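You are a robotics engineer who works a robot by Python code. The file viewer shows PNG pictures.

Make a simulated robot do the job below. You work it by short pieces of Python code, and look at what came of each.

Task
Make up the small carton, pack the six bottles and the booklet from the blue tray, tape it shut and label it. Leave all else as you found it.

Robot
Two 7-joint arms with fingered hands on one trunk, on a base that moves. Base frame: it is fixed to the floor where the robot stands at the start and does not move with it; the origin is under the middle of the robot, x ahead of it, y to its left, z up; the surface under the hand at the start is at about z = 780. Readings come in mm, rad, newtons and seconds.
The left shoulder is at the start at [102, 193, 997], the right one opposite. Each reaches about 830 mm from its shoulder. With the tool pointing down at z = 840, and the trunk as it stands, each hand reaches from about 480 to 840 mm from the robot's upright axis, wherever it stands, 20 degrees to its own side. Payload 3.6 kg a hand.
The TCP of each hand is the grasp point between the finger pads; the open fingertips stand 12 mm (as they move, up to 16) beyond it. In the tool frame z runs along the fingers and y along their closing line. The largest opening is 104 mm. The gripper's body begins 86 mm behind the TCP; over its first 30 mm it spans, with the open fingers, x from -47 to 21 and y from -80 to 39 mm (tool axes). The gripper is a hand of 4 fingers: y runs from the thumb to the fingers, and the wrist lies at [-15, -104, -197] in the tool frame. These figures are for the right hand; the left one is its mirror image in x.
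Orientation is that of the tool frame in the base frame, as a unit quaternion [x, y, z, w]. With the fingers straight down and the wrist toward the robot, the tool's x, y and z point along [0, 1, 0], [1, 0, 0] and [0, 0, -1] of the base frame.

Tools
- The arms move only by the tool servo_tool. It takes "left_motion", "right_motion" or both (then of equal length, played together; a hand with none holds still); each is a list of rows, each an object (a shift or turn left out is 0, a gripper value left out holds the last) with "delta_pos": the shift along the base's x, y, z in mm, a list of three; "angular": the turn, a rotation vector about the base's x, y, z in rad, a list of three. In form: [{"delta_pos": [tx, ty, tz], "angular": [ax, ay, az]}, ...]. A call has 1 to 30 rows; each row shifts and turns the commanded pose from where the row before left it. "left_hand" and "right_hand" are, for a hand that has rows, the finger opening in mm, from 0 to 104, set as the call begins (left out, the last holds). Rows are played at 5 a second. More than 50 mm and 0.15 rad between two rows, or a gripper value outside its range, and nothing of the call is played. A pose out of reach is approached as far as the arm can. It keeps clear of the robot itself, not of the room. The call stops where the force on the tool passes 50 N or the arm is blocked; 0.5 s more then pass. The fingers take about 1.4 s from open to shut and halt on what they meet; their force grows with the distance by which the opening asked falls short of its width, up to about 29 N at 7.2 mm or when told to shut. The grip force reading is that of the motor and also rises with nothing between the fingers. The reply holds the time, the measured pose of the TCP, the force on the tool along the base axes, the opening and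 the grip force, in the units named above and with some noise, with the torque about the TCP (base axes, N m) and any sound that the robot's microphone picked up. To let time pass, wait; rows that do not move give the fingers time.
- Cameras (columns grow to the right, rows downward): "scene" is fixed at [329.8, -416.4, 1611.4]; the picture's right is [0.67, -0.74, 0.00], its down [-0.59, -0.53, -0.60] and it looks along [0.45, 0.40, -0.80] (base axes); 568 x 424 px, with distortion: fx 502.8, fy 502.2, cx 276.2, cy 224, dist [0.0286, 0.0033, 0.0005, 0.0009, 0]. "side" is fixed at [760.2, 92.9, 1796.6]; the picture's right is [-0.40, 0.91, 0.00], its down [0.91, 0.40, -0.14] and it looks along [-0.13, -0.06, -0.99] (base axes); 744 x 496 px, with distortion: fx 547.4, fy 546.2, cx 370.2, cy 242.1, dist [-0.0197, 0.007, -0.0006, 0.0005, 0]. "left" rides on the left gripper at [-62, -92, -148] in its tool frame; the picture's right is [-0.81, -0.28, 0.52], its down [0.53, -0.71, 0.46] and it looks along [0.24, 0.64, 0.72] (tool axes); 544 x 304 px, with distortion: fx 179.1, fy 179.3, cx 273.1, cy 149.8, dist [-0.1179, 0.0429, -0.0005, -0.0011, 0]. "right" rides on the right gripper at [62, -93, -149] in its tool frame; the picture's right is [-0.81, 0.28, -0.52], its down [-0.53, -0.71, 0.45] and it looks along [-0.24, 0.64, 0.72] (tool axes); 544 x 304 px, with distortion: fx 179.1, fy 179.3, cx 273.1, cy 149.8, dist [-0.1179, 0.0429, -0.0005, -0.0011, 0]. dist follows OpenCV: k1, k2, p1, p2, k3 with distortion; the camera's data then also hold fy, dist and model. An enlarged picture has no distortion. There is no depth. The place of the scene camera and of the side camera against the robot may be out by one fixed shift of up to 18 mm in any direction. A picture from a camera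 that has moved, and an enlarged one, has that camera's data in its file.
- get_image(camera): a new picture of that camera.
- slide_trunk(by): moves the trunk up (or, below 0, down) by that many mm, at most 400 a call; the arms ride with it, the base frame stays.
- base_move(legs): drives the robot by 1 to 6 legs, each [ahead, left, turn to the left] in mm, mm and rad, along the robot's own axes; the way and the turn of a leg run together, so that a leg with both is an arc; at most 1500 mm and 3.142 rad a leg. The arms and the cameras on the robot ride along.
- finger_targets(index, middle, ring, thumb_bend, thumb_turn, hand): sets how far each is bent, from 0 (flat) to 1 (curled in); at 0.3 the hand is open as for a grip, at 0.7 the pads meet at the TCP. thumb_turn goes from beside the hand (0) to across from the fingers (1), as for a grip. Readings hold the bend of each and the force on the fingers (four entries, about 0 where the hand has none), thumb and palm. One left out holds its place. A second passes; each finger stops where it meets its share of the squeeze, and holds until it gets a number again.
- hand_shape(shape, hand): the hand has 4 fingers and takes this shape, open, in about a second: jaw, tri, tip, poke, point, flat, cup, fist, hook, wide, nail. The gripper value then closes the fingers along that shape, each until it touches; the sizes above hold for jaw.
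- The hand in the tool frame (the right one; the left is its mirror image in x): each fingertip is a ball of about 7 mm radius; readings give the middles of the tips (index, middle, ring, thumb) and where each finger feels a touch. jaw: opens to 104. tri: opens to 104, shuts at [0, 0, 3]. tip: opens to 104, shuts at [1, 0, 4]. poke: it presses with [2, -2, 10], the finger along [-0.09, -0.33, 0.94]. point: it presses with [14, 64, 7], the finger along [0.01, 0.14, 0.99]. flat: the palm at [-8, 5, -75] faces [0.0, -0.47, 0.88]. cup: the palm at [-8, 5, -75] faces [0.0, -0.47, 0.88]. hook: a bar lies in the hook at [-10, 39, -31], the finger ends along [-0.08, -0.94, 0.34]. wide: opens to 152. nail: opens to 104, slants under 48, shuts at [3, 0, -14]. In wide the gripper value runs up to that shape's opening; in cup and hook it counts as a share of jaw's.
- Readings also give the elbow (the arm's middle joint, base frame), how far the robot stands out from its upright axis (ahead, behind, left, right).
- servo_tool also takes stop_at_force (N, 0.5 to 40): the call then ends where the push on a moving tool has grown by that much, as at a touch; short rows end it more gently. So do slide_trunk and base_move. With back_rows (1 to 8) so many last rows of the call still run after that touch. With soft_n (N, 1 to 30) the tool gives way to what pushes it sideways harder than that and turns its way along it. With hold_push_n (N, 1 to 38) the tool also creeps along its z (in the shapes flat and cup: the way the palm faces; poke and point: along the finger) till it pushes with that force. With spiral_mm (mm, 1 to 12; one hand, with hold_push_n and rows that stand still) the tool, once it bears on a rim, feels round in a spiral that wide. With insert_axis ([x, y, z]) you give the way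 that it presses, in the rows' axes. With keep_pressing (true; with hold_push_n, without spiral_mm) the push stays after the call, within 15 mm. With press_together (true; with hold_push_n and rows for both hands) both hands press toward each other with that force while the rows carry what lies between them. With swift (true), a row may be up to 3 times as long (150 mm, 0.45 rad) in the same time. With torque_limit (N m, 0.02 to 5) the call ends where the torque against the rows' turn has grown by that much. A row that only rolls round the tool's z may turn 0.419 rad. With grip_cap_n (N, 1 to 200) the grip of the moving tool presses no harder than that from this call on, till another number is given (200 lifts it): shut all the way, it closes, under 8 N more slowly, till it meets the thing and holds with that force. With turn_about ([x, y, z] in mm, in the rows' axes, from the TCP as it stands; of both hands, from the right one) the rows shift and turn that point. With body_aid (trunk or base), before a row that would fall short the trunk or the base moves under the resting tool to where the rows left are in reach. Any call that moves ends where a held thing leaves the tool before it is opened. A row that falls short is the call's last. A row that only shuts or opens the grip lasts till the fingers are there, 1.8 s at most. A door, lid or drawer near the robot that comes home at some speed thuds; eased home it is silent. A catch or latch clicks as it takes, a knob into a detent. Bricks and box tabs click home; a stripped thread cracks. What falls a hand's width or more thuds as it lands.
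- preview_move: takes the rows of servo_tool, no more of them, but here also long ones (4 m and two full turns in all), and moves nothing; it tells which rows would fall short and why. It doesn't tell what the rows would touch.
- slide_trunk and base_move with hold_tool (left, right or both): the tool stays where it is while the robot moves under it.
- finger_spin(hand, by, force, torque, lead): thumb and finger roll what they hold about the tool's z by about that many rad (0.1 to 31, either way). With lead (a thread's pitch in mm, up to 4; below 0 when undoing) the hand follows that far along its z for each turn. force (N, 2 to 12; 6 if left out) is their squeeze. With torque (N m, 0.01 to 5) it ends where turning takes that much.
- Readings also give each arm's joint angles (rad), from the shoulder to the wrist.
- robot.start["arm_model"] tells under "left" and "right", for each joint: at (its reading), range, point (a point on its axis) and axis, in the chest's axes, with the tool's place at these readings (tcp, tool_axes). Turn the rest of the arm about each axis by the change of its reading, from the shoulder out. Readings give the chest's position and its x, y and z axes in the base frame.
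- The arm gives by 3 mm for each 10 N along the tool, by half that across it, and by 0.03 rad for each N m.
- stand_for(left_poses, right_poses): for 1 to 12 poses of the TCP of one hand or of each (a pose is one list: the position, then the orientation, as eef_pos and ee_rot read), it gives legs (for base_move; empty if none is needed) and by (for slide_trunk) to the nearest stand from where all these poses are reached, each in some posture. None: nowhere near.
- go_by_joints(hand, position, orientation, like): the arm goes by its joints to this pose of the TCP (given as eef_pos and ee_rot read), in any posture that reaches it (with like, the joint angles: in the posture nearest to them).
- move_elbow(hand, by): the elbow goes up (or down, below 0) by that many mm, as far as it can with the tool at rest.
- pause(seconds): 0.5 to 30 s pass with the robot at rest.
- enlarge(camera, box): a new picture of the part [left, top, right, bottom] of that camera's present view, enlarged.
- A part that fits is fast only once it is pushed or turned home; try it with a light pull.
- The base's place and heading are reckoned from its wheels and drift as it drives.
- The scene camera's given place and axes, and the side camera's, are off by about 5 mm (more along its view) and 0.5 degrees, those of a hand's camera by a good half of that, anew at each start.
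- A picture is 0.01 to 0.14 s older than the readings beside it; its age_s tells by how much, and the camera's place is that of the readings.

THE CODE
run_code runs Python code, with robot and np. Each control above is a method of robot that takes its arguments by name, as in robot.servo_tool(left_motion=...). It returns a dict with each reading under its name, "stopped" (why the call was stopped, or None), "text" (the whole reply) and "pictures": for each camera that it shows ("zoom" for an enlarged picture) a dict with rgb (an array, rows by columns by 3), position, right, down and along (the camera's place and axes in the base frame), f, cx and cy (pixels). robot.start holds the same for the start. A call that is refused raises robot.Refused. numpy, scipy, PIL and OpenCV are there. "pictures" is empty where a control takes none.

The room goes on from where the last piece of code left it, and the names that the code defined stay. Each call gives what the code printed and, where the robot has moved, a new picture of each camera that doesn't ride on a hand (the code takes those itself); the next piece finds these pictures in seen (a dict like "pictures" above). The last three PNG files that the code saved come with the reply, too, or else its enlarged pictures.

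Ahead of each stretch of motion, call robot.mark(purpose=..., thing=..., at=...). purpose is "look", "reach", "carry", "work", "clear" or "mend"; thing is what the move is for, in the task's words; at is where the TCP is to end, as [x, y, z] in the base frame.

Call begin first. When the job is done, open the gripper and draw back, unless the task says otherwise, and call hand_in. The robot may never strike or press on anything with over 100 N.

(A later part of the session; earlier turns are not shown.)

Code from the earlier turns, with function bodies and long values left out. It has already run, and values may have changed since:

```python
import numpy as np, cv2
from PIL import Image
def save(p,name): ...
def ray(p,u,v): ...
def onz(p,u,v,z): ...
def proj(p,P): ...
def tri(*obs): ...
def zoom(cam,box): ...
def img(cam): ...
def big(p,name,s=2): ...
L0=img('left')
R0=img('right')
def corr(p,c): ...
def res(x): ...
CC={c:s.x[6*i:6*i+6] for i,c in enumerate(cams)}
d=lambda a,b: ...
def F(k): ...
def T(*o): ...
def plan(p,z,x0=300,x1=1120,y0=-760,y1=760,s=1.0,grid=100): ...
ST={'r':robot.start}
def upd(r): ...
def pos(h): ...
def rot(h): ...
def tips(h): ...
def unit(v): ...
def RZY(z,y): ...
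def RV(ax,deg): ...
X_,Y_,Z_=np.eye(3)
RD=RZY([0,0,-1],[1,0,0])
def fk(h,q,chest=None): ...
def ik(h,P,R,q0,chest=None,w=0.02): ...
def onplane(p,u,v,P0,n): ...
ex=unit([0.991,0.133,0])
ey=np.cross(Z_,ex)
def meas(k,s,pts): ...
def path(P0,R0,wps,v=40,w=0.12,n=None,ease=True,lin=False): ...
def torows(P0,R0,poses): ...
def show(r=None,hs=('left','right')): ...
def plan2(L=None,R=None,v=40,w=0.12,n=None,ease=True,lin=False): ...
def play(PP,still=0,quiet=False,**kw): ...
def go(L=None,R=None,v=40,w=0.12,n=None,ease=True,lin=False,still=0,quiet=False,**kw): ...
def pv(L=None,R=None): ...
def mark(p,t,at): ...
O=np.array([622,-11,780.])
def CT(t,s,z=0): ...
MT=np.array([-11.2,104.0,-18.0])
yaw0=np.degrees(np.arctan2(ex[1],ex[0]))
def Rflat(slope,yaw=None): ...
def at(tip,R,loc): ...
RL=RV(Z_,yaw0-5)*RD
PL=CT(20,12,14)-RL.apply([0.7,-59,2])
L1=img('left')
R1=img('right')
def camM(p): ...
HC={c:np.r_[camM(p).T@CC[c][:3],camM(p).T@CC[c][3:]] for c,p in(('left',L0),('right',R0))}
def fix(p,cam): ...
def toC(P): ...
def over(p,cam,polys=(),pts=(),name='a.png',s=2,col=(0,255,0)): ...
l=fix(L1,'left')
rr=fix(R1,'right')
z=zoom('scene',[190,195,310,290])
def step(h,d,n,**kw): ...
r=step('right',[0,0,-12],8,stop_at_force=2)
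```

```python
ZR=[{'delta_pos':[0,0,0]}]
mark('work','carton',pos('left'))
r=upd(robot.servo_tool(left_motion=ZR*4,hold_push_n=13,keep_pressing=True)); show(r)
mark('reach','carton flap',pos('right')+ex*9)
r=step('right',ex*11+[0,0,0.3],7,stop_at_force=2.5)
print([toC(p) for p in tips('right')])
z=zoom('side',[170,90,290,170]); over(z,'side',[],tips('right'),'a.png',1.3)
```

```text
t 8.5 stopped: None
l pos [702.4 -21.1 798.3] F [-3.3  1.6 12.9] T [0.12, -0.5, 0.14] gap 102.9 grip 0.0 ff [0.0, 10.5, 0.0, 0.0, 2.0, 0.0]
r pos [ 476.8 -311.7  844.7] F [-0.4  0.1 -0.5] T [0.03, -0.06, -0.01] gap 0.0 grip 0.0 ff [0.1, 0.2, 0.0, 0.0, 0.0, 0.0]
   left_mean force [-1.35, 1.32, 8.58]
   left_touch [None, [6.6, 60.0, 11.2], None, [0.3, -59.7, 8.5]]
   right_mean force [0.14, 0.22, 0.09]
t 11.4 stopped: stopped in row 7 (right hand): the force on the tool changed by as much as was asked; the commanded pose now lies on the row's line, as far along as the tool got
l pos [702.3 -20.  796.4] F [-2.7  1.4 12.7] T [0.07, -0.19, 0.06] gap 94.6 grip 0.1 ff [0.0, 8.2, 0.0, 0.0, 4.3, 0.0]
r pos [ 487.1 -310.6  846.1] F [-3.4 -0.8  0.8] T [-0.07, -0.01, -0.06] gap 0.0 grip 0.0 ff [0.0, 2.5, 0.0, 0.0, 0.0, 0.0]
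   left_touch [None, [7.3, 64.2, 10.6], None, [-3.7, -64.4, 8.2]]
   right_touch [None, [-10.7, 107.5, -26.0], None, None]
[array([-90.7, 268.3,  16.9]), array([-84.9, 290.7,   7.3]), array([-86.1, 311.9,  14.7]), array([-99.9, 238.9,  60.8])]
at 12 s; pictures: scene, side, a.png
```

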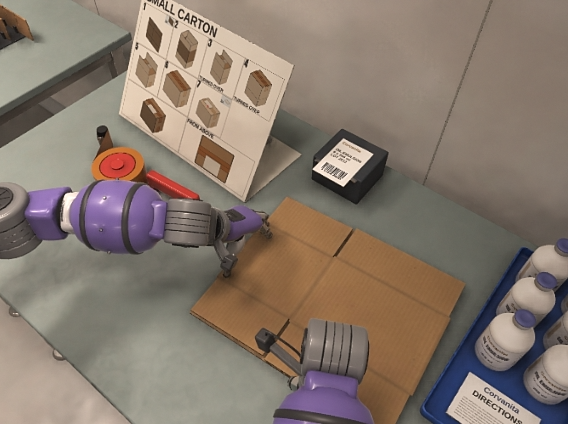

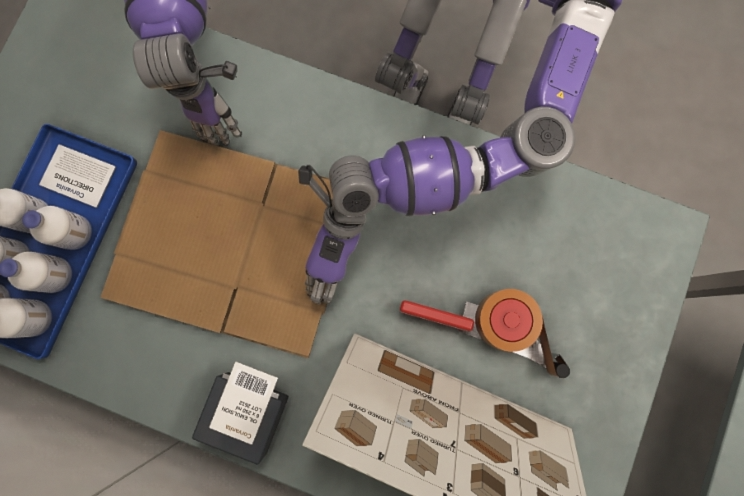

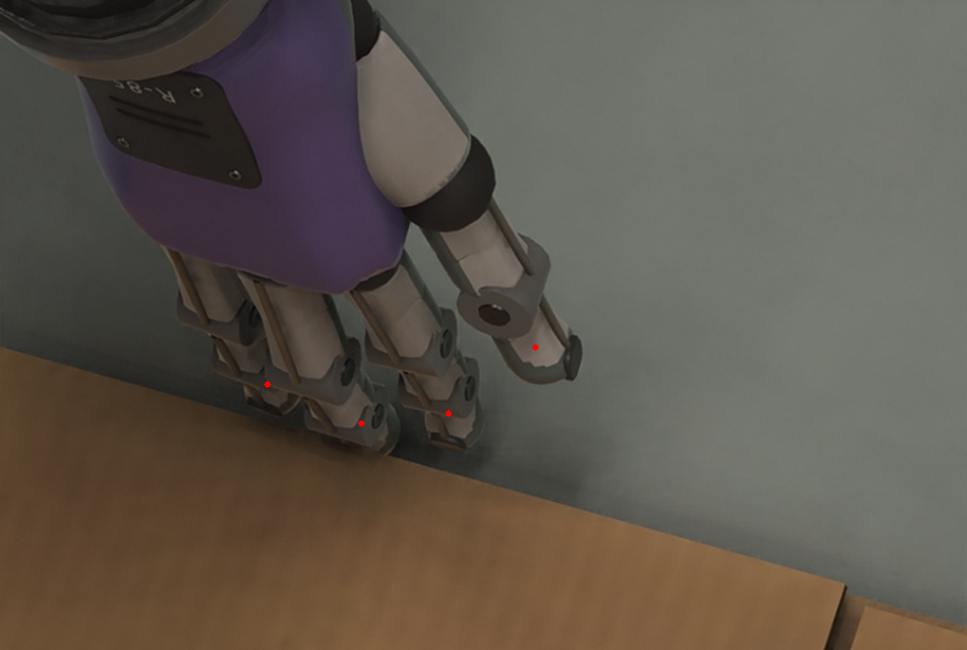

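```python
MT=np.array(ST['r']['right_fingertips'][1],float)
p0=tips('right')[1]
def touchdir(h,i):
    t=ST['r'].get(h+'_touch',[None]*4)[i]
    if t is None: return None
    d=rot(h).apply(np.array(t)-np.array(ST['r'][h+'_fingertips'][i])); return np.array([d@ex,-d@ey,d[2]])
print(touchdir('right',1))
def rollp(sl):
    g=np.radians(72-sl); return at(p0+ex*(7*(1-np.cos(g))+2.2*(72-sl)/60)+Z_*(4.0*((72-sl)/60)**1.3),Rflat(sl),MT)
mark('work','carton flap',rollp(12)[0])
r=play({'right':[rollp(s) for s in np.linspace(72,12,14)[1:]]}); show(r,('left',))
print([toC(p) for p in tips('right')],touchdir('right',1))
z=zoom('scene',[260,330,400,424]); over(z,'scene',[],tips('right'),'a.png',1.5)
big(zoom('right',[170,20,380,170]),'b.png',1.6)
```

```text
[ 7.1 -0.8  3.3]
t 15.1 stopped: None
r pos [ 487.2 -310.1  744.8] F [ 0.1  0.7 -2.3] T [-0.03, 0.19, -0.02] gap 0.0 grip 0.1 ff [0.0, 1.8, 0.0, 0.0, 0.0, 0.0]
   left_touch [None, [7.1, 62.9, 11.6], None, [-1.7, -63.2, 8.0]]
   right_touch [None, [-4.5, 109.1, -24.7], None, None]
t 15.1 stopped: None
l pos [702.9 -20.  797.8] F [ 1.  -0.4 13. ] T [0.08, -0.3, 0.1] gap 94.7 grip 0.0 ff [0.1, 8.8, 0.0, 0.0, 3.9, 0.0]
   left_touch [None, [7.1, 62.9, 11.6], None, [-1.7, -63.2, 8.0]]
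   right_touch [None, [-4.5, 109.1, -24.7], None, None]
[array([-88.4, 268.3,  10.5]), array([-77. , 288.9,  11.1]), array([-84.4, 311.3,  13.5]), array([-131.1,  238.4,   25.4])] [ 2.1 -5.8  6.6]
at 16 s; pictures: scene, side, a.png, b.png
```

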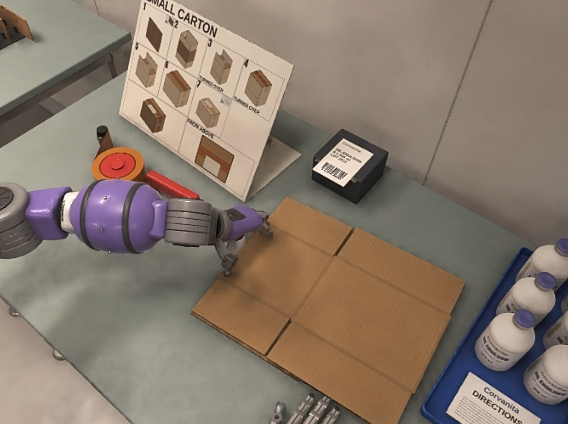

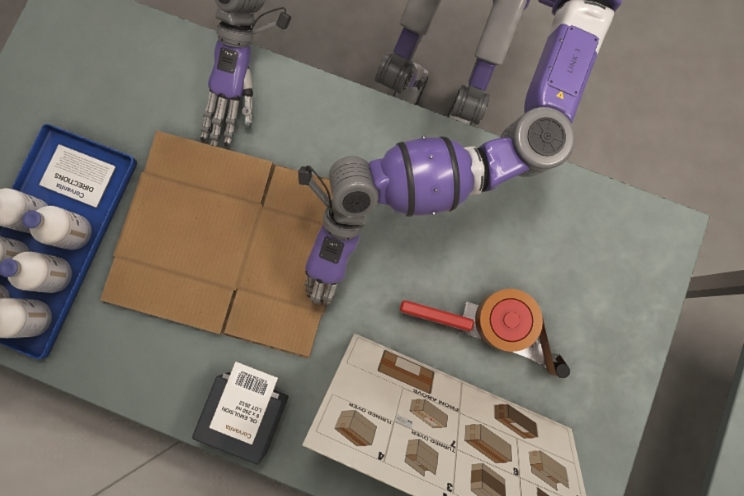

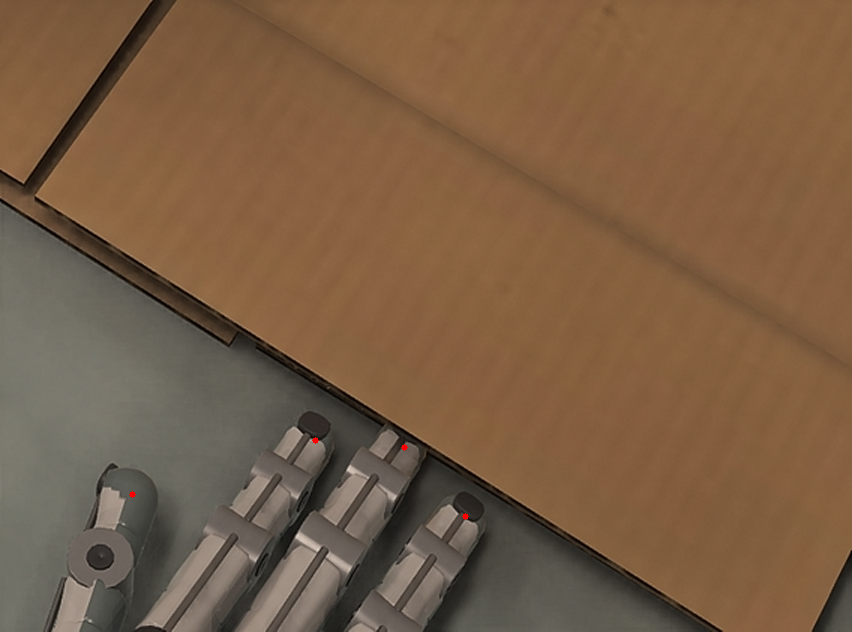

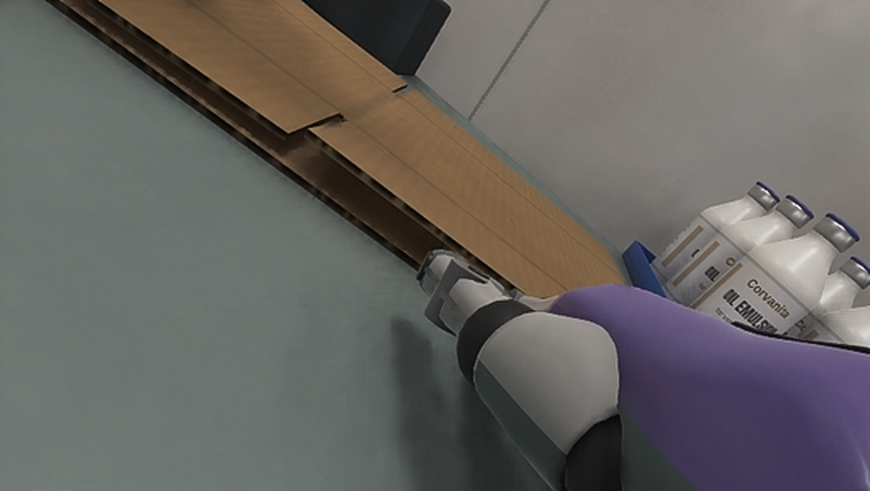

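```python
P=pos('right');R=rot('right')
mark('work','carton flap',P+ex*46+Z_*5)
r=go(R=[(P+ex*3+Z_*5.5,R),(P+ex*14+Z_*6,R),(P+ex*46+Z_*4,R)],v=5,stop_at_force=5); show(r,('left',))
print([toC(p) for p in tips('right')],[touchdir('right',i) for i in range(3)])
z=zoom('scene',[260,330,400,424]); over(z,'scene',[],tips('right'),'a.png',1.5)
big(zoom('right',[130,0,380,170]),'b.png',1.6)
```

```text
t 18.9 stopped: stopped in row 11 (right hand): the force on the tool changed by as much as was asked; the commanded pose now lies on the row's line, as far along as the tool got
r pos [ 528.6 -305.4  747.9] F [-3.7 -0.5 -2.1] T [0.05, 0.0, -0.04] gap 0.0 grip 0.0 ff [0.0, 4.1, 0.1, 0.1, 0.0, 0.0]
   left_touch [None, [6.0, 62.0, 11.8], None, [-2.9, -58.9, 7.6]]
   right_touch [None, [-9.9, 103.7, -33.2], None, None]
   right off by [-4.2 -1.4 -0.9] 0.7 deg
t 18.9 stopped: stopped in row 11 (right hand): the force on the tool changed by as much as was asked; the commanded pose now lies on the row's line, as far along as the tool got
l pos [705.4 -19.1 797.6] F [ 3.2  3.4 12.6] T [0.11, -0.71, 0.02] gap 102.3 grip 0.1 ff [0.0, 11.6, 0.0, 0.1, 0.8, 0.0]
   left_touch [None, [6.0, 62.0, 11.8], None, [-2.9, -58.9, 7.6]]
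   right_touch [None, [-9.9, 103.7, -33.2], None, None]
[array([-47.3, 269.4,  15.2]), array([-34.9, 289.4,  15.8]), array([-43.3, 313. ,  17.1]), array([-89.4, 239.6,  28.6])] [None, array([-6.2,  0.8, 12.3]), None]
at 19 s; pictures: scene, side, a.png, b.png
```

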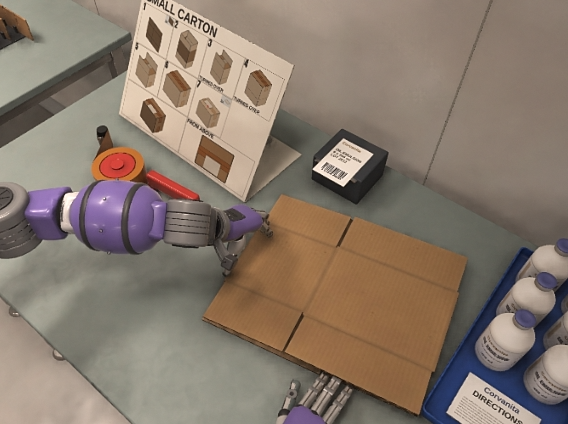

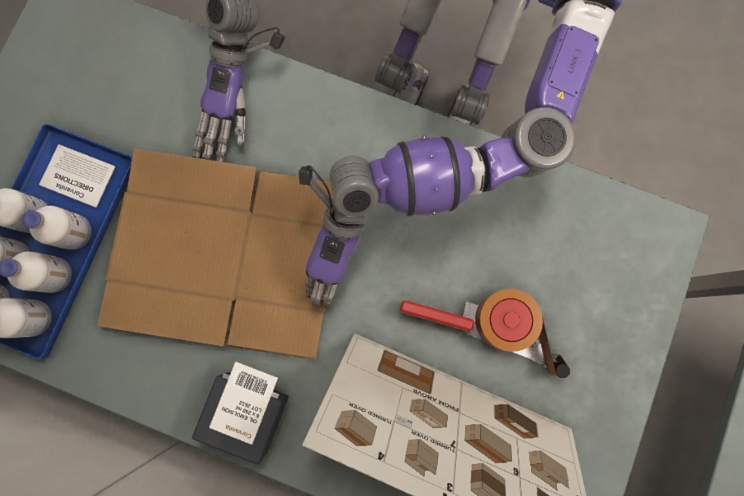

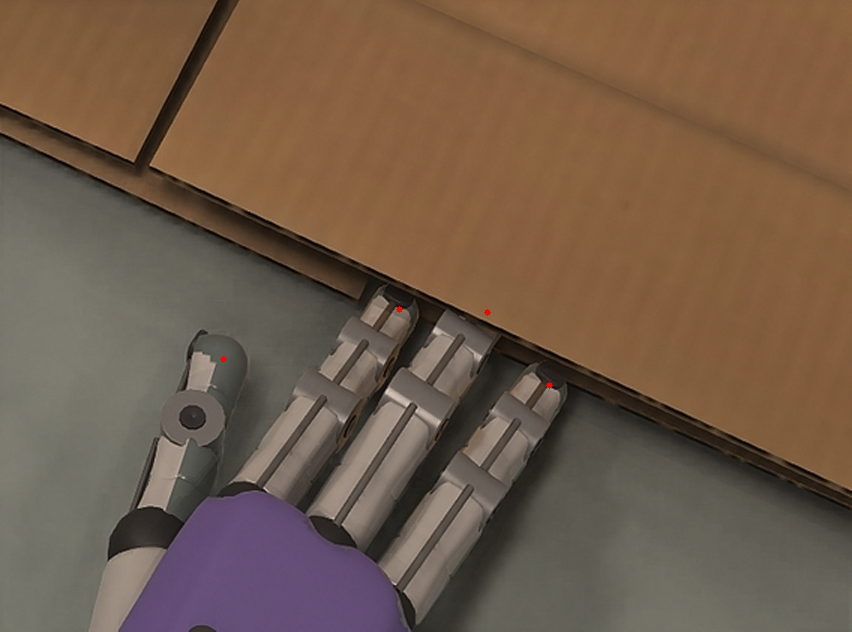

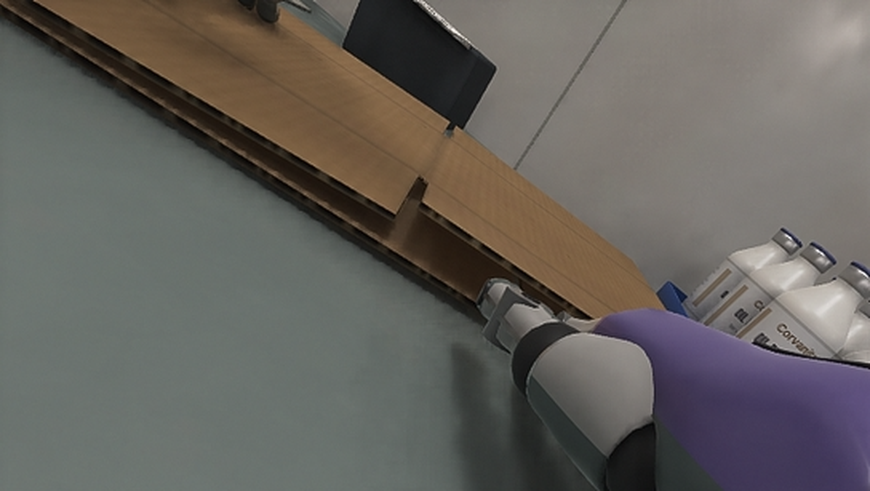

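```python
zd=zoom('side',[70,125,370,370]); over(zd,'side',[],[],'a.png',1.6)
zr=zoom('right',[200,40,320,120]); big(zr,'b.png',2)
zl=img('left'); big(zl,'c.png')
print(ST['r']['text'])
```

```text
t: 18.9
left_eef_pos: [705.4, -19.1, 797.6]
left_ee_rot: [0.692, 0.721, 0.014, 0.012]
left_contact_force: [3.2, 3.4, 12.6]
left_still pressing with: 13
left_wrist_torque: [0.11, -0.71, 0.02]
left_finger_gap: 102.3
left_grasp_force: 0.1
left_shape: jaw
left_bend: [0.3, 0.3, 0.3, 0.32, 0.97]
left_finger forces: [0.0, 11.6, 0.0, 0.1, 0.8, 0.0]
left_fingertips: [[-6.2, 58.4, 1.9], [10.8, 60.4, 4.4], [27.3, 60.1, -0.4], [-0.1, -58.8, 0.8]]
left_touch: [-, [6.0, 62.0, 11.8], -, [-2.9, -58.9, 7.6]]
left_joint angles: [2.162, 0.173, -1.457, 1.185, 0.86, -1.304, 1.11]
left_elbow: [414.9, 218.2, 976.1]
right_eef_pos: [528.6, -305.4, 747.9]
right_ee_rot: [0.656, 0.742, 0.103, 0.091]
right_contact_force: [-3.7, -0.5, -2.1]
right_wrist_torque: [0.05, 0.0, -0.04]
right_finger_gap: 0.0
right_grasp_force: 0.0
right_shape: flat
right_bend: [0.01, 0.0, 0.0, 0.7, 0.0]
right_finger forces: [0.0, 4.1, 0.1, 0.1, 0.0, 0.0]
right_fingertips: [[10.9, 94.0, -22.6], [-9.0, 106.3, -19.7], [-32.7, 98.8, -23.2], [40.2, 56.9, -47.0]]
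right_touch: [-, [-9.9, 103.7, -33.2], -, -]
right_joint angles: [1.78, 1.508, -1.41, 2.206, 0.586, -0.684, 1.047]
right_elbow: [150.2, -502.9, 976.5]
right joints allow a turn about the tool's z of: [2.094, -0.175]
trunk travel left (down, up): [-222.0, 314.0]
robot x, y, heading: [0.2, -2.6, 0.002]
stands out: [779.0, 295.0, 287.0, 568.0]
chest position: [85.5, 1.0, 1006.0]
chest axes: [[0.786, 0.0, -0.6182], [-0.0001, 1.0, 0.0], [0.6182, 0.0001, 0.786]]
stopped in row 11 (right hand): the force on the tool changed by as much as was asked; the commanded pose now lies on the row's line, as far along as the tool got
at 19 s; pictures: a.png, b.png, c.png
```

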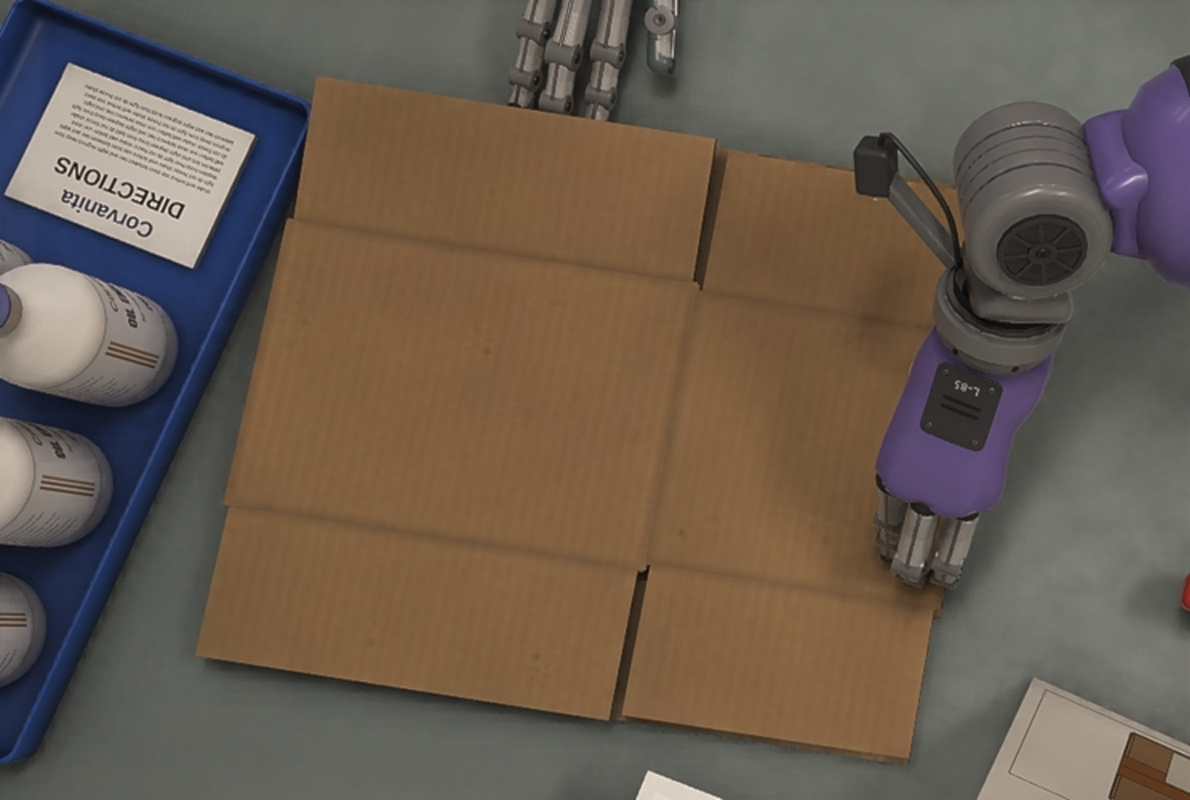

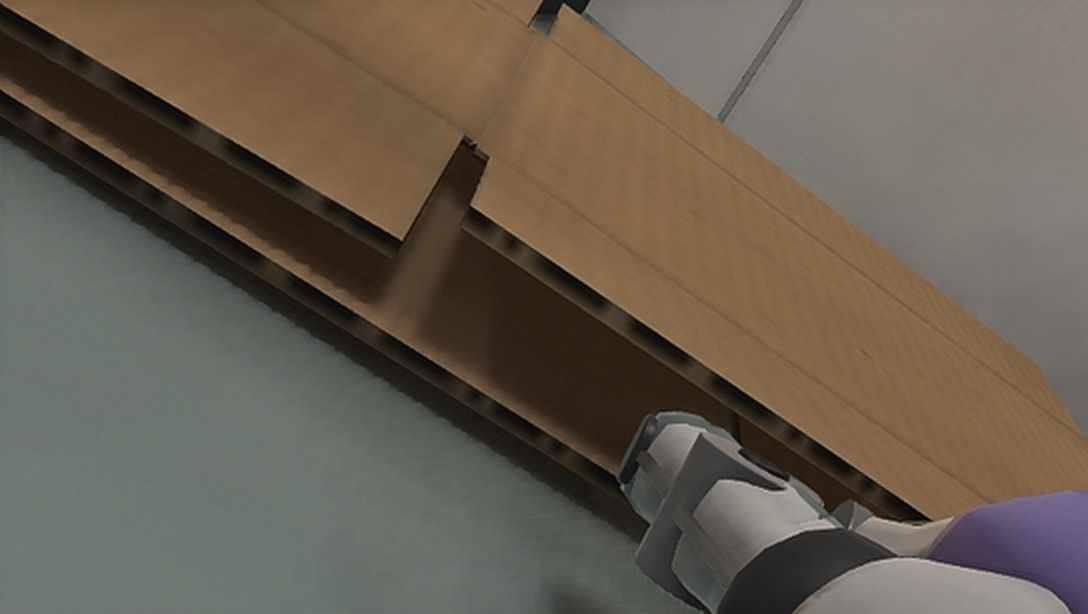

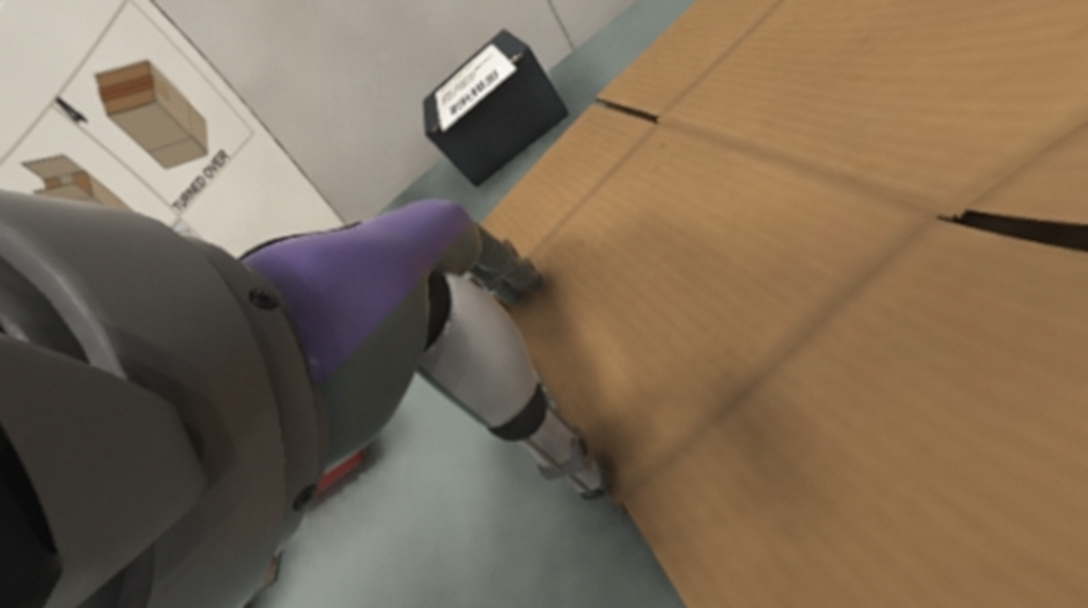

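```python
d_=fix(zd,'side'); r_=fix(zr,'right')
A,e=tri((d_,715/1.6,139/1.6),(r_,470/2,205/2)); print('To corner',A,e)
A,e=tri((d_,727/1.6,151/1.6),(r_,401/2,240/2)); print('Ls corner',A,e)
A,e=tri((d_,698/1.6,283/1.6),(r_,487/2,157/2)); print('slot end',A,e)
cs={'NR':(317,77,806),'bNR':(287,218,800),'bFR':(225,503,797),'FR':(197,655,797),'FL':(910,758,788),'bFL':(941,612,788),'fse':(645,569,796)}
for k,(u,v,z) in cs.items(): print(k,onz(d_,u/1.6,v/1.6,z))
nb=unit([0.965,0.26,0]); A0=tri((d_,715/1.6,139/1.6),(r_,470/2,205/2))[0]
for u,v in[(390,335),(383,348),(372,368)]: print(onplane(r_,u/2,v/2,A0,nb))
print('booklet corners now',onz(d_,193/1.6,268/1.6,788),onz(d_,253/1.6,134/1.6,788))
print(tips('right'),tips('left'))
```

```text
To corner [ 593.3 -211.1  811.2] [0.9, 0.9]
Ls corner [ 594.9 -204.8  800.1] [0.4, 0.4]
slot end [ 671.  -188.8  799. ] [2.1, 2.1]
NR [ 651.2 -434.7  806. ]
bNR [ 731.  -415.5  800. ]
bFR [ 888.9 -373.6  797. ]
FR [ 969.1 -348.8  797. ]
FL [862.   31.8 788. ]
bFL [782.7  14.3 788. ]
fse [ 827.3 -144.7  796. ]
[ 593.3 -211.1  787.9]
[ 593.3 -211.1  785.4]
[ 593.3 -211.1  781.6]
booklet corners now [ 778.3 -457.2  788. ] [ 694.4 -462.5  788. ]
[[ 610.9 -284.3  795.2]
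 [ 625.9 -302.5  795.8]
 [ 620.7 -327.   797.1]
 [ 565.3 -260.4  808.6]] [[764.  -22.9 797.8]
 [765.4  -5.8 795.4]
 [764.3  10.6 800.3]
 [646.7 -21.6 794.6]]
at 19 s; pictures: none, as the robot has not moved
```

```python
def setC(o,yaw):
    global O,ex,ey,yaw0
    O=np.array([o[0],o[1],780.]); yaw0=yaw; ex=np.array([np.cos(np.radians(yaw)),np.sin(np.radians(yaw)),0]); ey=np.cross(Z_,ex)
setC((625.7,-28.5),15.3)
LT=np.array([0.7,-59.0,2.0])
def Rj(yaw,phi): return RV(Z_,yaw)*RV(Y_,-phi)*RD
Rl=Rj(-42,42)
W=[(pos('left')+[0,0,30],rot('left')),at(CT(25,130,75),Rj(-30,30),LT),at(CT(28,205,36),Rl,LT)]
print(ik('left',*at(CT(28,205,14),Rl,LT),np.array(ST['r']['left_joint angles'])))
pv(L=W+[at(CT(28,205,12),Rl,LT)])
mark('mend','carton',at(CT(28,205,15),Rl,LT)[0])
r=go(L=W); show(r,('right',)); print(toC(tips('left')[3]))
```

```text
(array([ 2. , -0.2, -1.4,  0.8,  0.4, -0.3,  0.9]), np.float64(0.01908053005805698), np.float64(0.009274163524020513), array([[ 101.2,  125.6,  993.6],
       [ 101.2,  193.6,  993.6],
       [ 191.5,  179.4,  973. ],
       [ 398.5,  117.8,  929.9],
       [ 475.7,   60.7,  918.6],
       [ 592.2,  -96.5,  911.7],
       [ 632.3, -132.5,  901.2]]))
every row is in reach
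left fingertips at the last pose, as now bent (base frame): [[765.0, -284.0, 860.0], [778.0, -272.0, 861.0], [788.0, -258.0, 864.0], [702.0, -219.0, 785.0]]
t 21.6 stopped: None
l pos [ 734.3 -248.9  849.4] F [-0.6 -0.1  0.1] T [0.02, 0.05, 0.02] gap 97.5 grip 0.0 ff [0.1, 0.1, 0.1, 0.1, 0.8, 0.1]
   left_touch [None, None, None, [-2.7, -67.0, 7.2]]
   right_touch [None, [-11.1, 103.7, -27.0], None, None]
   left off by [-3.6 -1.1 -7.6] 1.8 deg
t 21.6 stopped: None
r pos [ 528.3 -303.3  747.8] F [-0.4  0.4 -2. ] T [-0.03, 0.1, 0.03] gap 0.0 grip 0.2 ff [0.0, 1.7, 0.0, 0.1, 0.0, 0.0]
   left_touch [None, None, None, [-2.7, -67.0, 7.2]]
   right_touch [None, [-11.1, 103.7, -27.0], None, None]
[ 21.9 202.6  29.4]
at 22 s; pictures: scene, side
```

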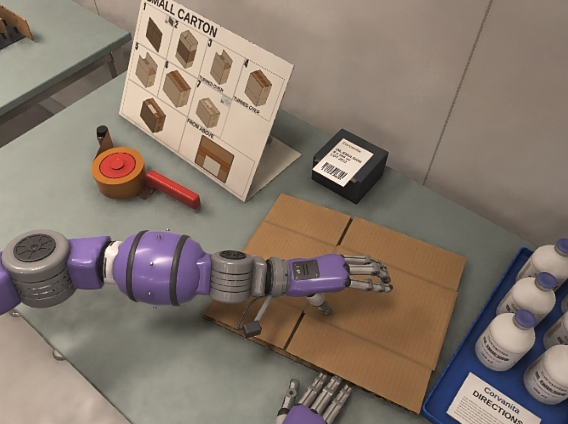

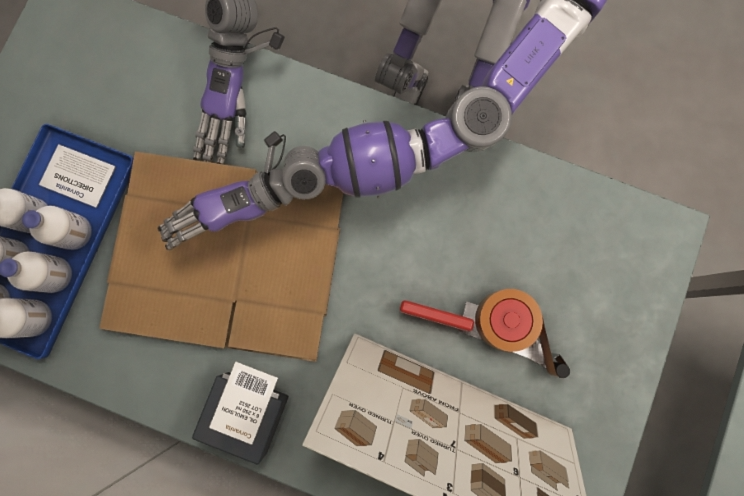

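```python
mark('work','carton',pos('left')+[0,0,-16])
r=step('left',[0,0,-15],5); print(toC(tips('left')[3]),toC(tips('right')[1]), touchdir('right',1))
big(zoom('right',[130,0,380,170]),'b.png',1.6)
```

```text
t 23.5 stopped: None
l pos [ 732.3 -245.7  838.6] F [-0.6  2.5  7.9] T [0.23, 0.33, -0.05] gap 95.4 grip 0.0 ff [0.0, 0.0, 0.0, 0.0, 8.6, 0.0]
r pos [ 528.1 -302.9  747.8] F [ 0.3 -0.3 -1.9] T [-0.01, 0.2, -0.05] gap 0.0 grip 0.1 ff [0.1, 1.8, 0.0, 0.0, 0.1, 0.0]
   left_touch [None, None, None, [-4.3, -59.2, 10.2]]
   right_touch [None, [-9.6, 104.7, -25.7], None, None]
[ 25.5 205.1  22.8] [-72.1 263.1  12.2] [-2.4 -2.   8. ]
at 24 s; pictures: scene, side, b.png
```

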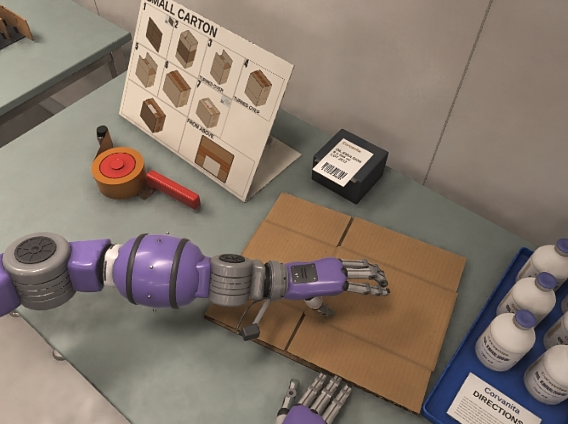

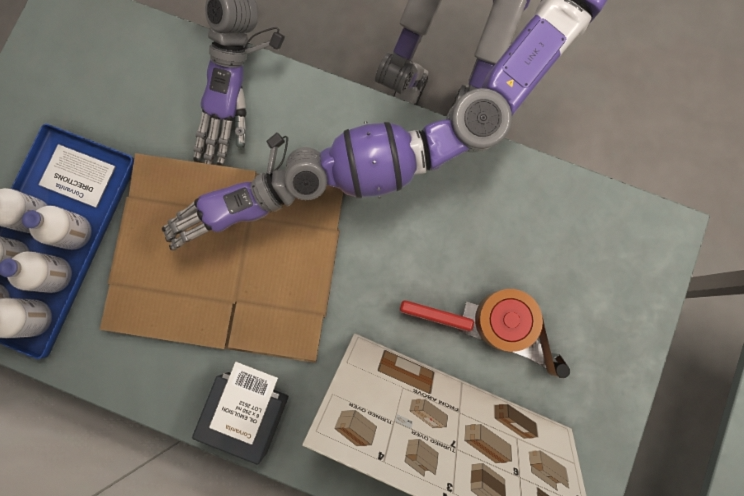

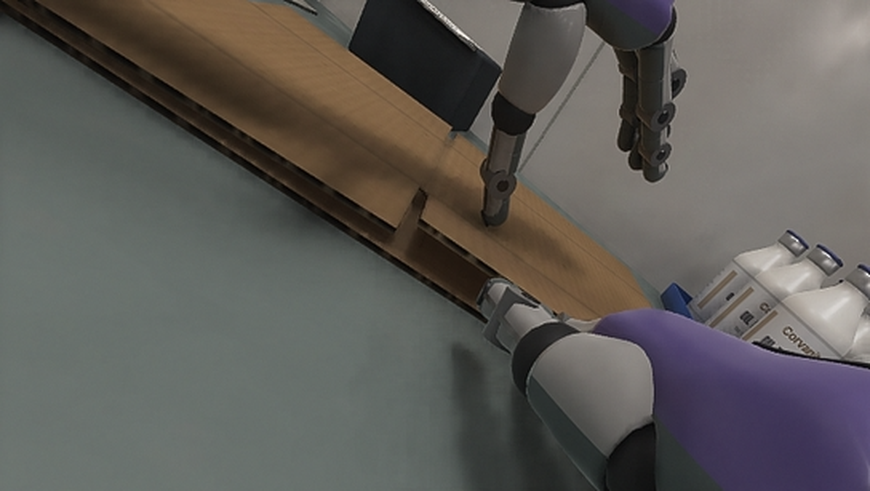

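```python
print(ST['r']['right_fingertips'],ST['r']['right_bend'])
P=pos('right');R=rot('right')
def arc(b): b=np.radians(b); return -74*np.cos(b)*ex+74*np.sin(b)*Z_
mark('work','carton flap',P+arc(48)-arc(9))
r=go(R=[(P+arc(b)-arc(9)+ex*(b-9)*0.12,R) for b in(20,30,40,48)],v=9,still=2); show(r,('left',))
print(toC(tips('right')[1]), touchdir('right',1),ST['r']['right_fingertips'],ST['r']['right_bend'])
big(img('right'),'b.png',1.8)
```

```text
[[12.0, 93.9, -20.8], [-11.3, 105.1, -17.3], [-32.7, 98.8, -23.2], [40.2, 56.9, -47.0]] [0.01, 0.0, 0.0, 0.7, 0.0]
t 26.2 stopped: None
r pos [ 554.6 -296.2  788.9] F [-3.4 -1.1 -2.5] T [0.06, 0.09, -0.14] gap 0.0 grip 0.0 ff [0.1, 4.6, 0.0, 0.0, 0.0, 0.0]
   left_mean force [2.06, 1.19, 5.7]
   left_touch [None, None, None, [-6.6, -55.0, 9.8]]
   right_mean force [-3.58, -1.25, -3.06]
   right_touch [None, [-8.5, 113.9, -22.9], None, None]
t 26.2 stopped: None
l pos [ 735.5 -247.9  837. ] F [1.7 1.1 5.1] T [0.15, 0.1, -0.07] gap 91.8 grip 0.0 ff [0.0, 0.0, 0.0, 0.0, 5.2, 0.0]
   left_mean force [2.06, 1.19, 5.7]
   left_touch [None, None, None, [-6.6, -55.0, 9.8]]
   right_mean force [-3.58, -1.25, -3.06]
   right_touch [None, [-8.5, 113.9, -22.9], None, None]
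[-43.7 264.   59.2] [ 6.1 -1.7  2. ] [[12.0, 93.9, -20.8], [-11.0, 107.8, -22.5], [-32.7, 98.8, -23.2], [40.2, 56.9, -47.0]] [0.01, 0.0, 0.0, 0.7, 0.0]
at 27 s; pictures: scene, side, b.png
```

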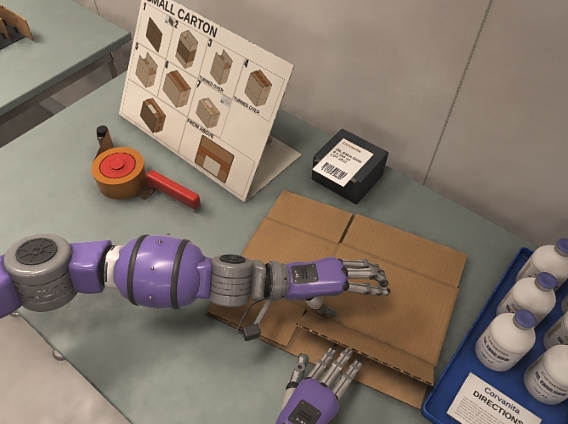

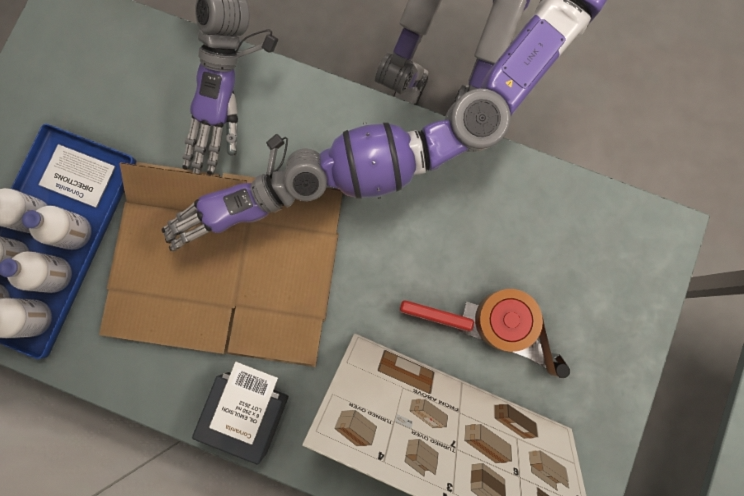

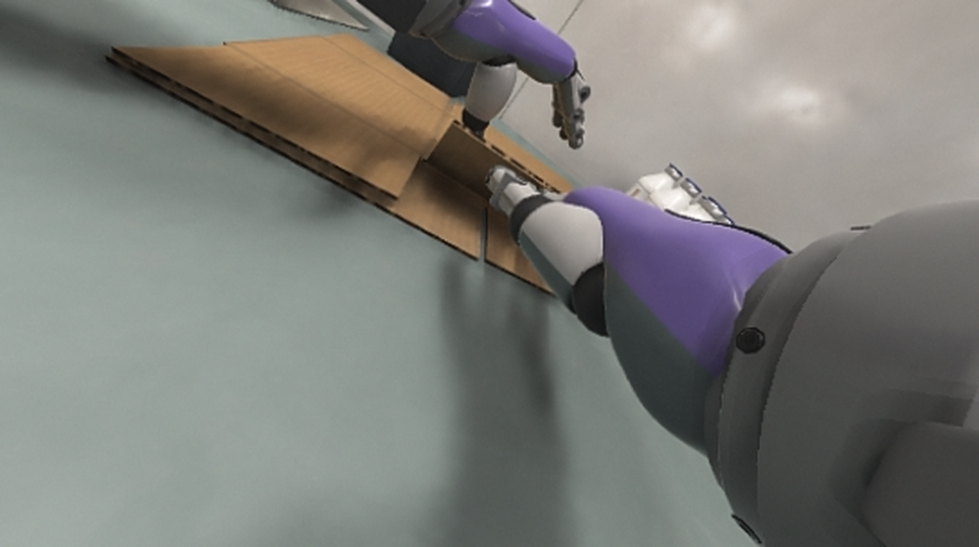

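```python
def cplan(p,cam,z,t0=-140,t1=280,s0=-40,s1=440,s=2,grid=50,pts=(),name='a.png'):
    ss,tt=np.meshgrid(np.arange(s0,s1,1/s),np.arange(t1,t0,-1/s))
    P=O+tt.reshape(-1,1)*ex-ss.reshape(-1,1)*ey+Z_*z
    q=proj(fix(p,cam),P).astype(np.float32)
    im=cv2.remap(p['rgb'].astype(np.uint8),q[:,0].reshape(ss.shape),q[:,1].reshape(ss.shape),cv2.INTER_CUBIC)
    ov=im.copy()
    for t in range(int(np.ceil(t0/grid))*grid,t1,grid):
        v=int((t1-t)*s); cv2.line(ov,(0,v),(im.shape[1],v),(255,255,0),1); cv2.putText(im,str(t),(2,v-2),0,0.45,(255,255,255),1);cv2.putText(ov,str(t),(2,v-2),0,0.45,(255,255,255),1)
    for y in range(int(np.ceil(s0/grid))*grid,s1,grid):
        u=int((y-s0)*s); cv2.line(ov,(u,0),(u,im.shape[0]),(255,255,0),1); cv2.putText(im,str(y),(u+2,12),0,0.45,(255,255,255),1);cv2.putText(ov,str(y),(u+2,12),0,0.45,(255,255,255),1)
    im=cv2.addWeighted(im,0.6,ov,0.4,0)
    for P in pts:
        c=toC(P); cv2.circle(im,(int((c[1]-s0)*s),int((t1-c[0])*s)),3,(255,0,0),-1)
    Image.fromarray(im).save(name)
cplan(zoom('side',[70,115,380,390]),'side',9,pts=list(tips('right'))+[tips('left')[3]])
```

```text
at 29 s; pictures: a.png
```

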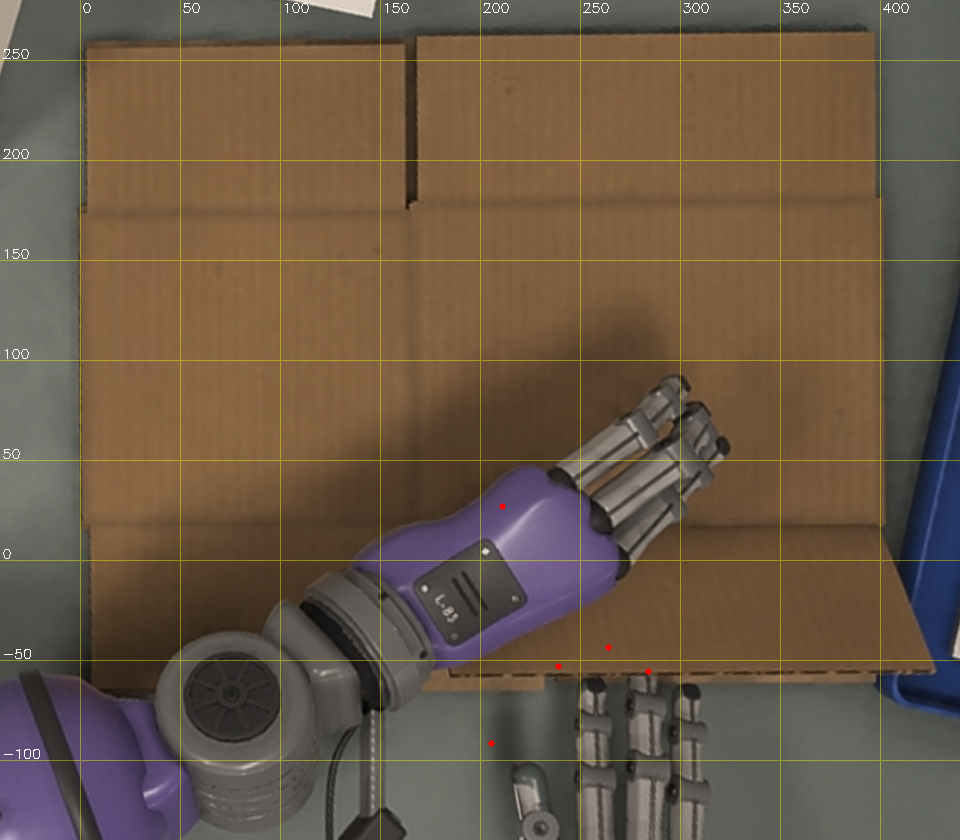

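```python
setC(O+16*ex,15.6)
MT=np.array([-9.9,105.8,-20.1])
Rr=Rflat(12)
mark('reach','carton flap',at(CT(-48,303,14),Rr,MT)[0])
r=go(R=[at(CT(-61,272,40),Rflat(12,11),MT),at(CT(-57,295,20),Rr,MT),at(CT(-48,303,15),Rr,MT)],v=14,still=2); show(r,('left',))
print([toC(p) for p in tips('right')], touchdir('right',1))
big(img('right'),'b.png',1.8)
cplan(zoom('side',[70,115,380,390]),'side',9,pts=list(tips('right'))+[tips('left')[3]])
```

```text
t 31.5 stopped: None
r pos [ 580.8 -346.9  748.9] F [ 0.7 -1.  -0.3] T [-0.03, -0.01, -0.01] gap 0.0 grip 0.0 ff [0.0, 0.9, 0.0, 0.0, 0.0, 0.0]
   left_mean force [1.71, 0.33, 5.42]
   left_touch [None, None, None, [-4.6, -55.0, 10.2]]
   right_mean force [-0.06, 0.0, 0.09]
   right_touch [None, [-11.1, 88.0, -48.0], None, None]
t 31.5 stopped: None
l pos [ 735.3 -248.3  837. ] F [1.7 0.  6. ] T [0.11, 0.13, -0.06] gap 91.8 grip 0.0 ff [0.0, 0.0, 0.0, 0.0, 5.7, 0.1]
   left_mean force [1.71, 0.33, 5.42]
   left_touch [None, None, None, [-4.6, -55.0, 10.2]]
   right_mean force [-0.06, 0.0, 0.09]
   right_touch [None, [-11.1, 88.0, -48.0], None, None]
[array([-60. , 283.2,  14.7]), array([-48.3, 304.2,  16.7]), array([-56.2, 326.3,  18.9]), array([-103.7,  253.8,   29.8])] [-25.4   0.6  22.9]
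at 32 s; pictures: scene, side, b.png, a.png
```

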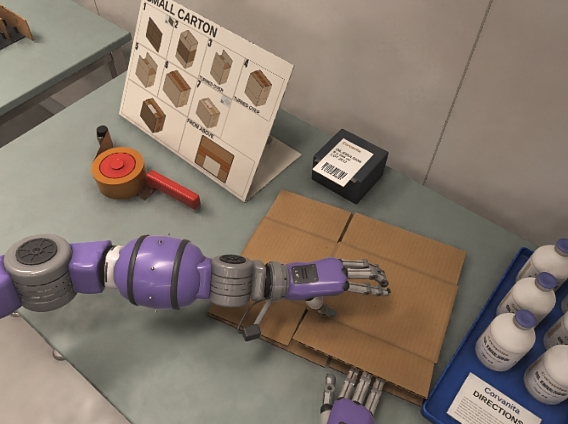

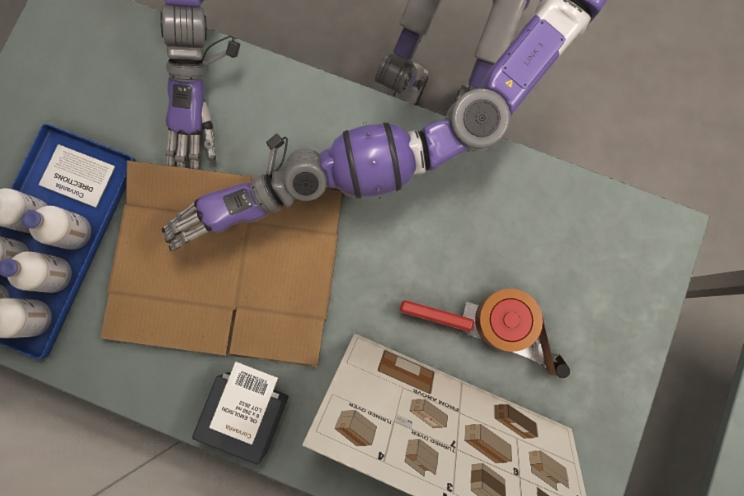

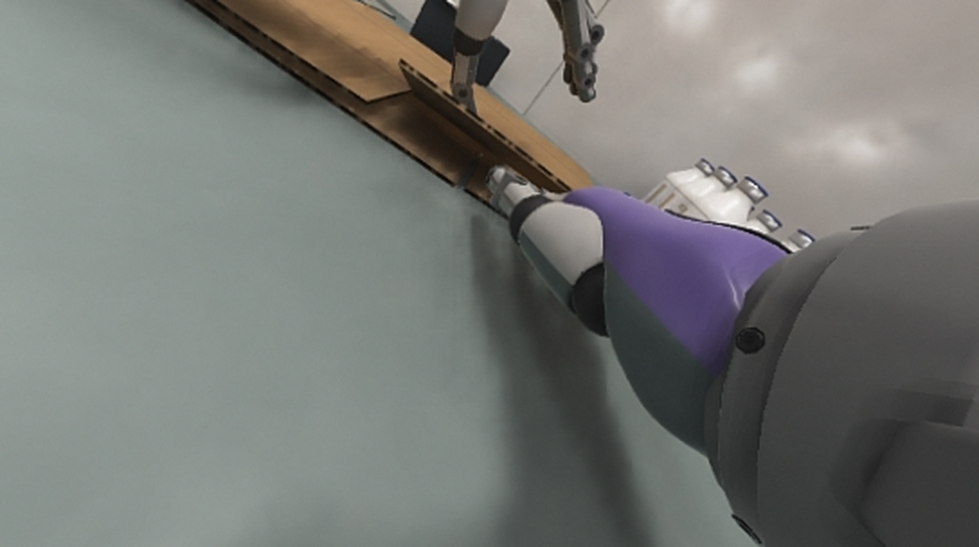

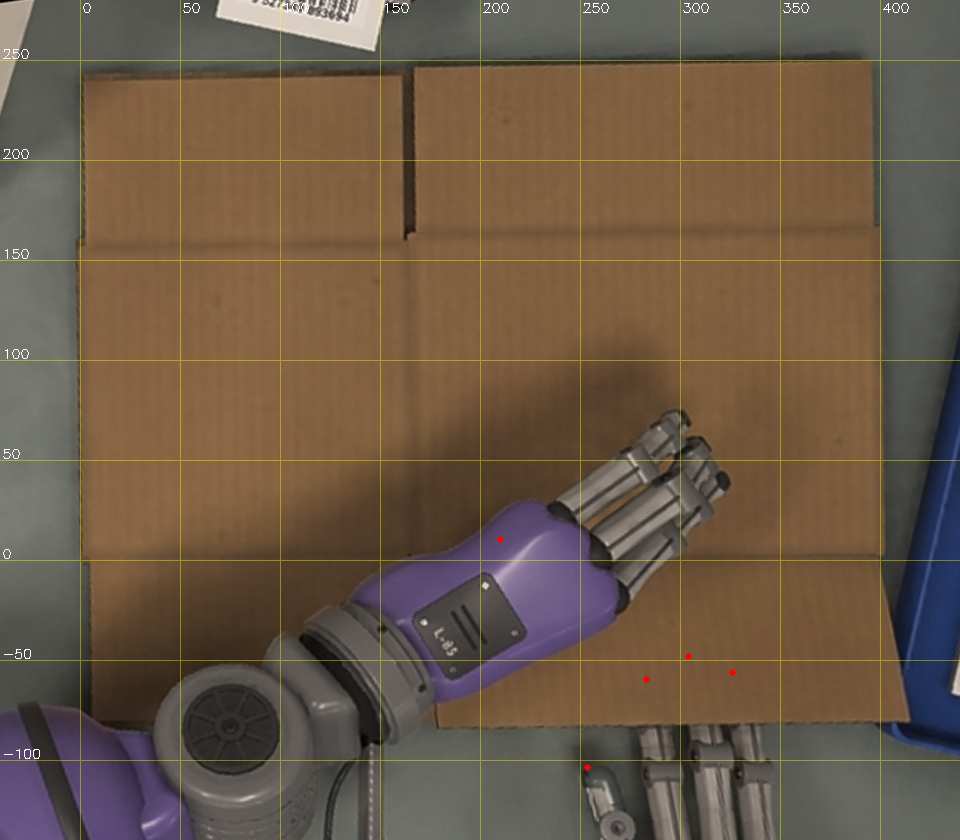

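```python
P=pos('right');R=rot('right')
mark('reach','carton flap',P+ex*22-Z_*5)
r=go(R=[(P+ex*4-Z_*3.5,R),(P+ex*23-Z_*4.0,R)],v=4,stop_at_force=3.5); show(r,('left',))
print([toC(p) for p in tips('right')], touchdir('right',1))
cplan(zoom('side',[70,115,380,390]),'side',9,pts=list(tips('right'))+[tips('left')[3]])
```

```text
t 34.6 stopped: None
r pos [ 602.9 -340.1  745.5] F [-1.1 -0.8  0.1] T [0.04, -0.12, -0.01] gap 0.0 grip 0.1 ff [0.1, 1.0, 1.0, 0.1, 0.0, 0.0]
   left_touch [None, None, None, [-4.6, -55.4, 9.9]]
   right_touch [None, [-10.9, 101.9, -12.0], [-31.6, 71.3, -62.1], None]
t 34.6 stopped: None
l pos [ 735.1 -248.4  837. ] F [1.2 0.6 5.7] T [0.12, 0.08, -0.05] gap 91.8 grip 0.1 ff [0.0, 0.0, 0.0, 0.1, 5.3, 0.0]
   left_touch [None, None, None, [-4.6, -55.4, 9.9]]
   right_touch [None, [-10.9, 101.9, -12.0], [-31.6, 71.3, -62.1], None]
[array([-36.8, 281.4,  13.8]), array([-25.7, 302.7,  12. ]), array([-34.7, 325.4,  16.1]), array([-80.9, 253.2,  26.6])] [-1.7  1.2 -5.9]
at 35 s; pictures: scene, side, a.png
```

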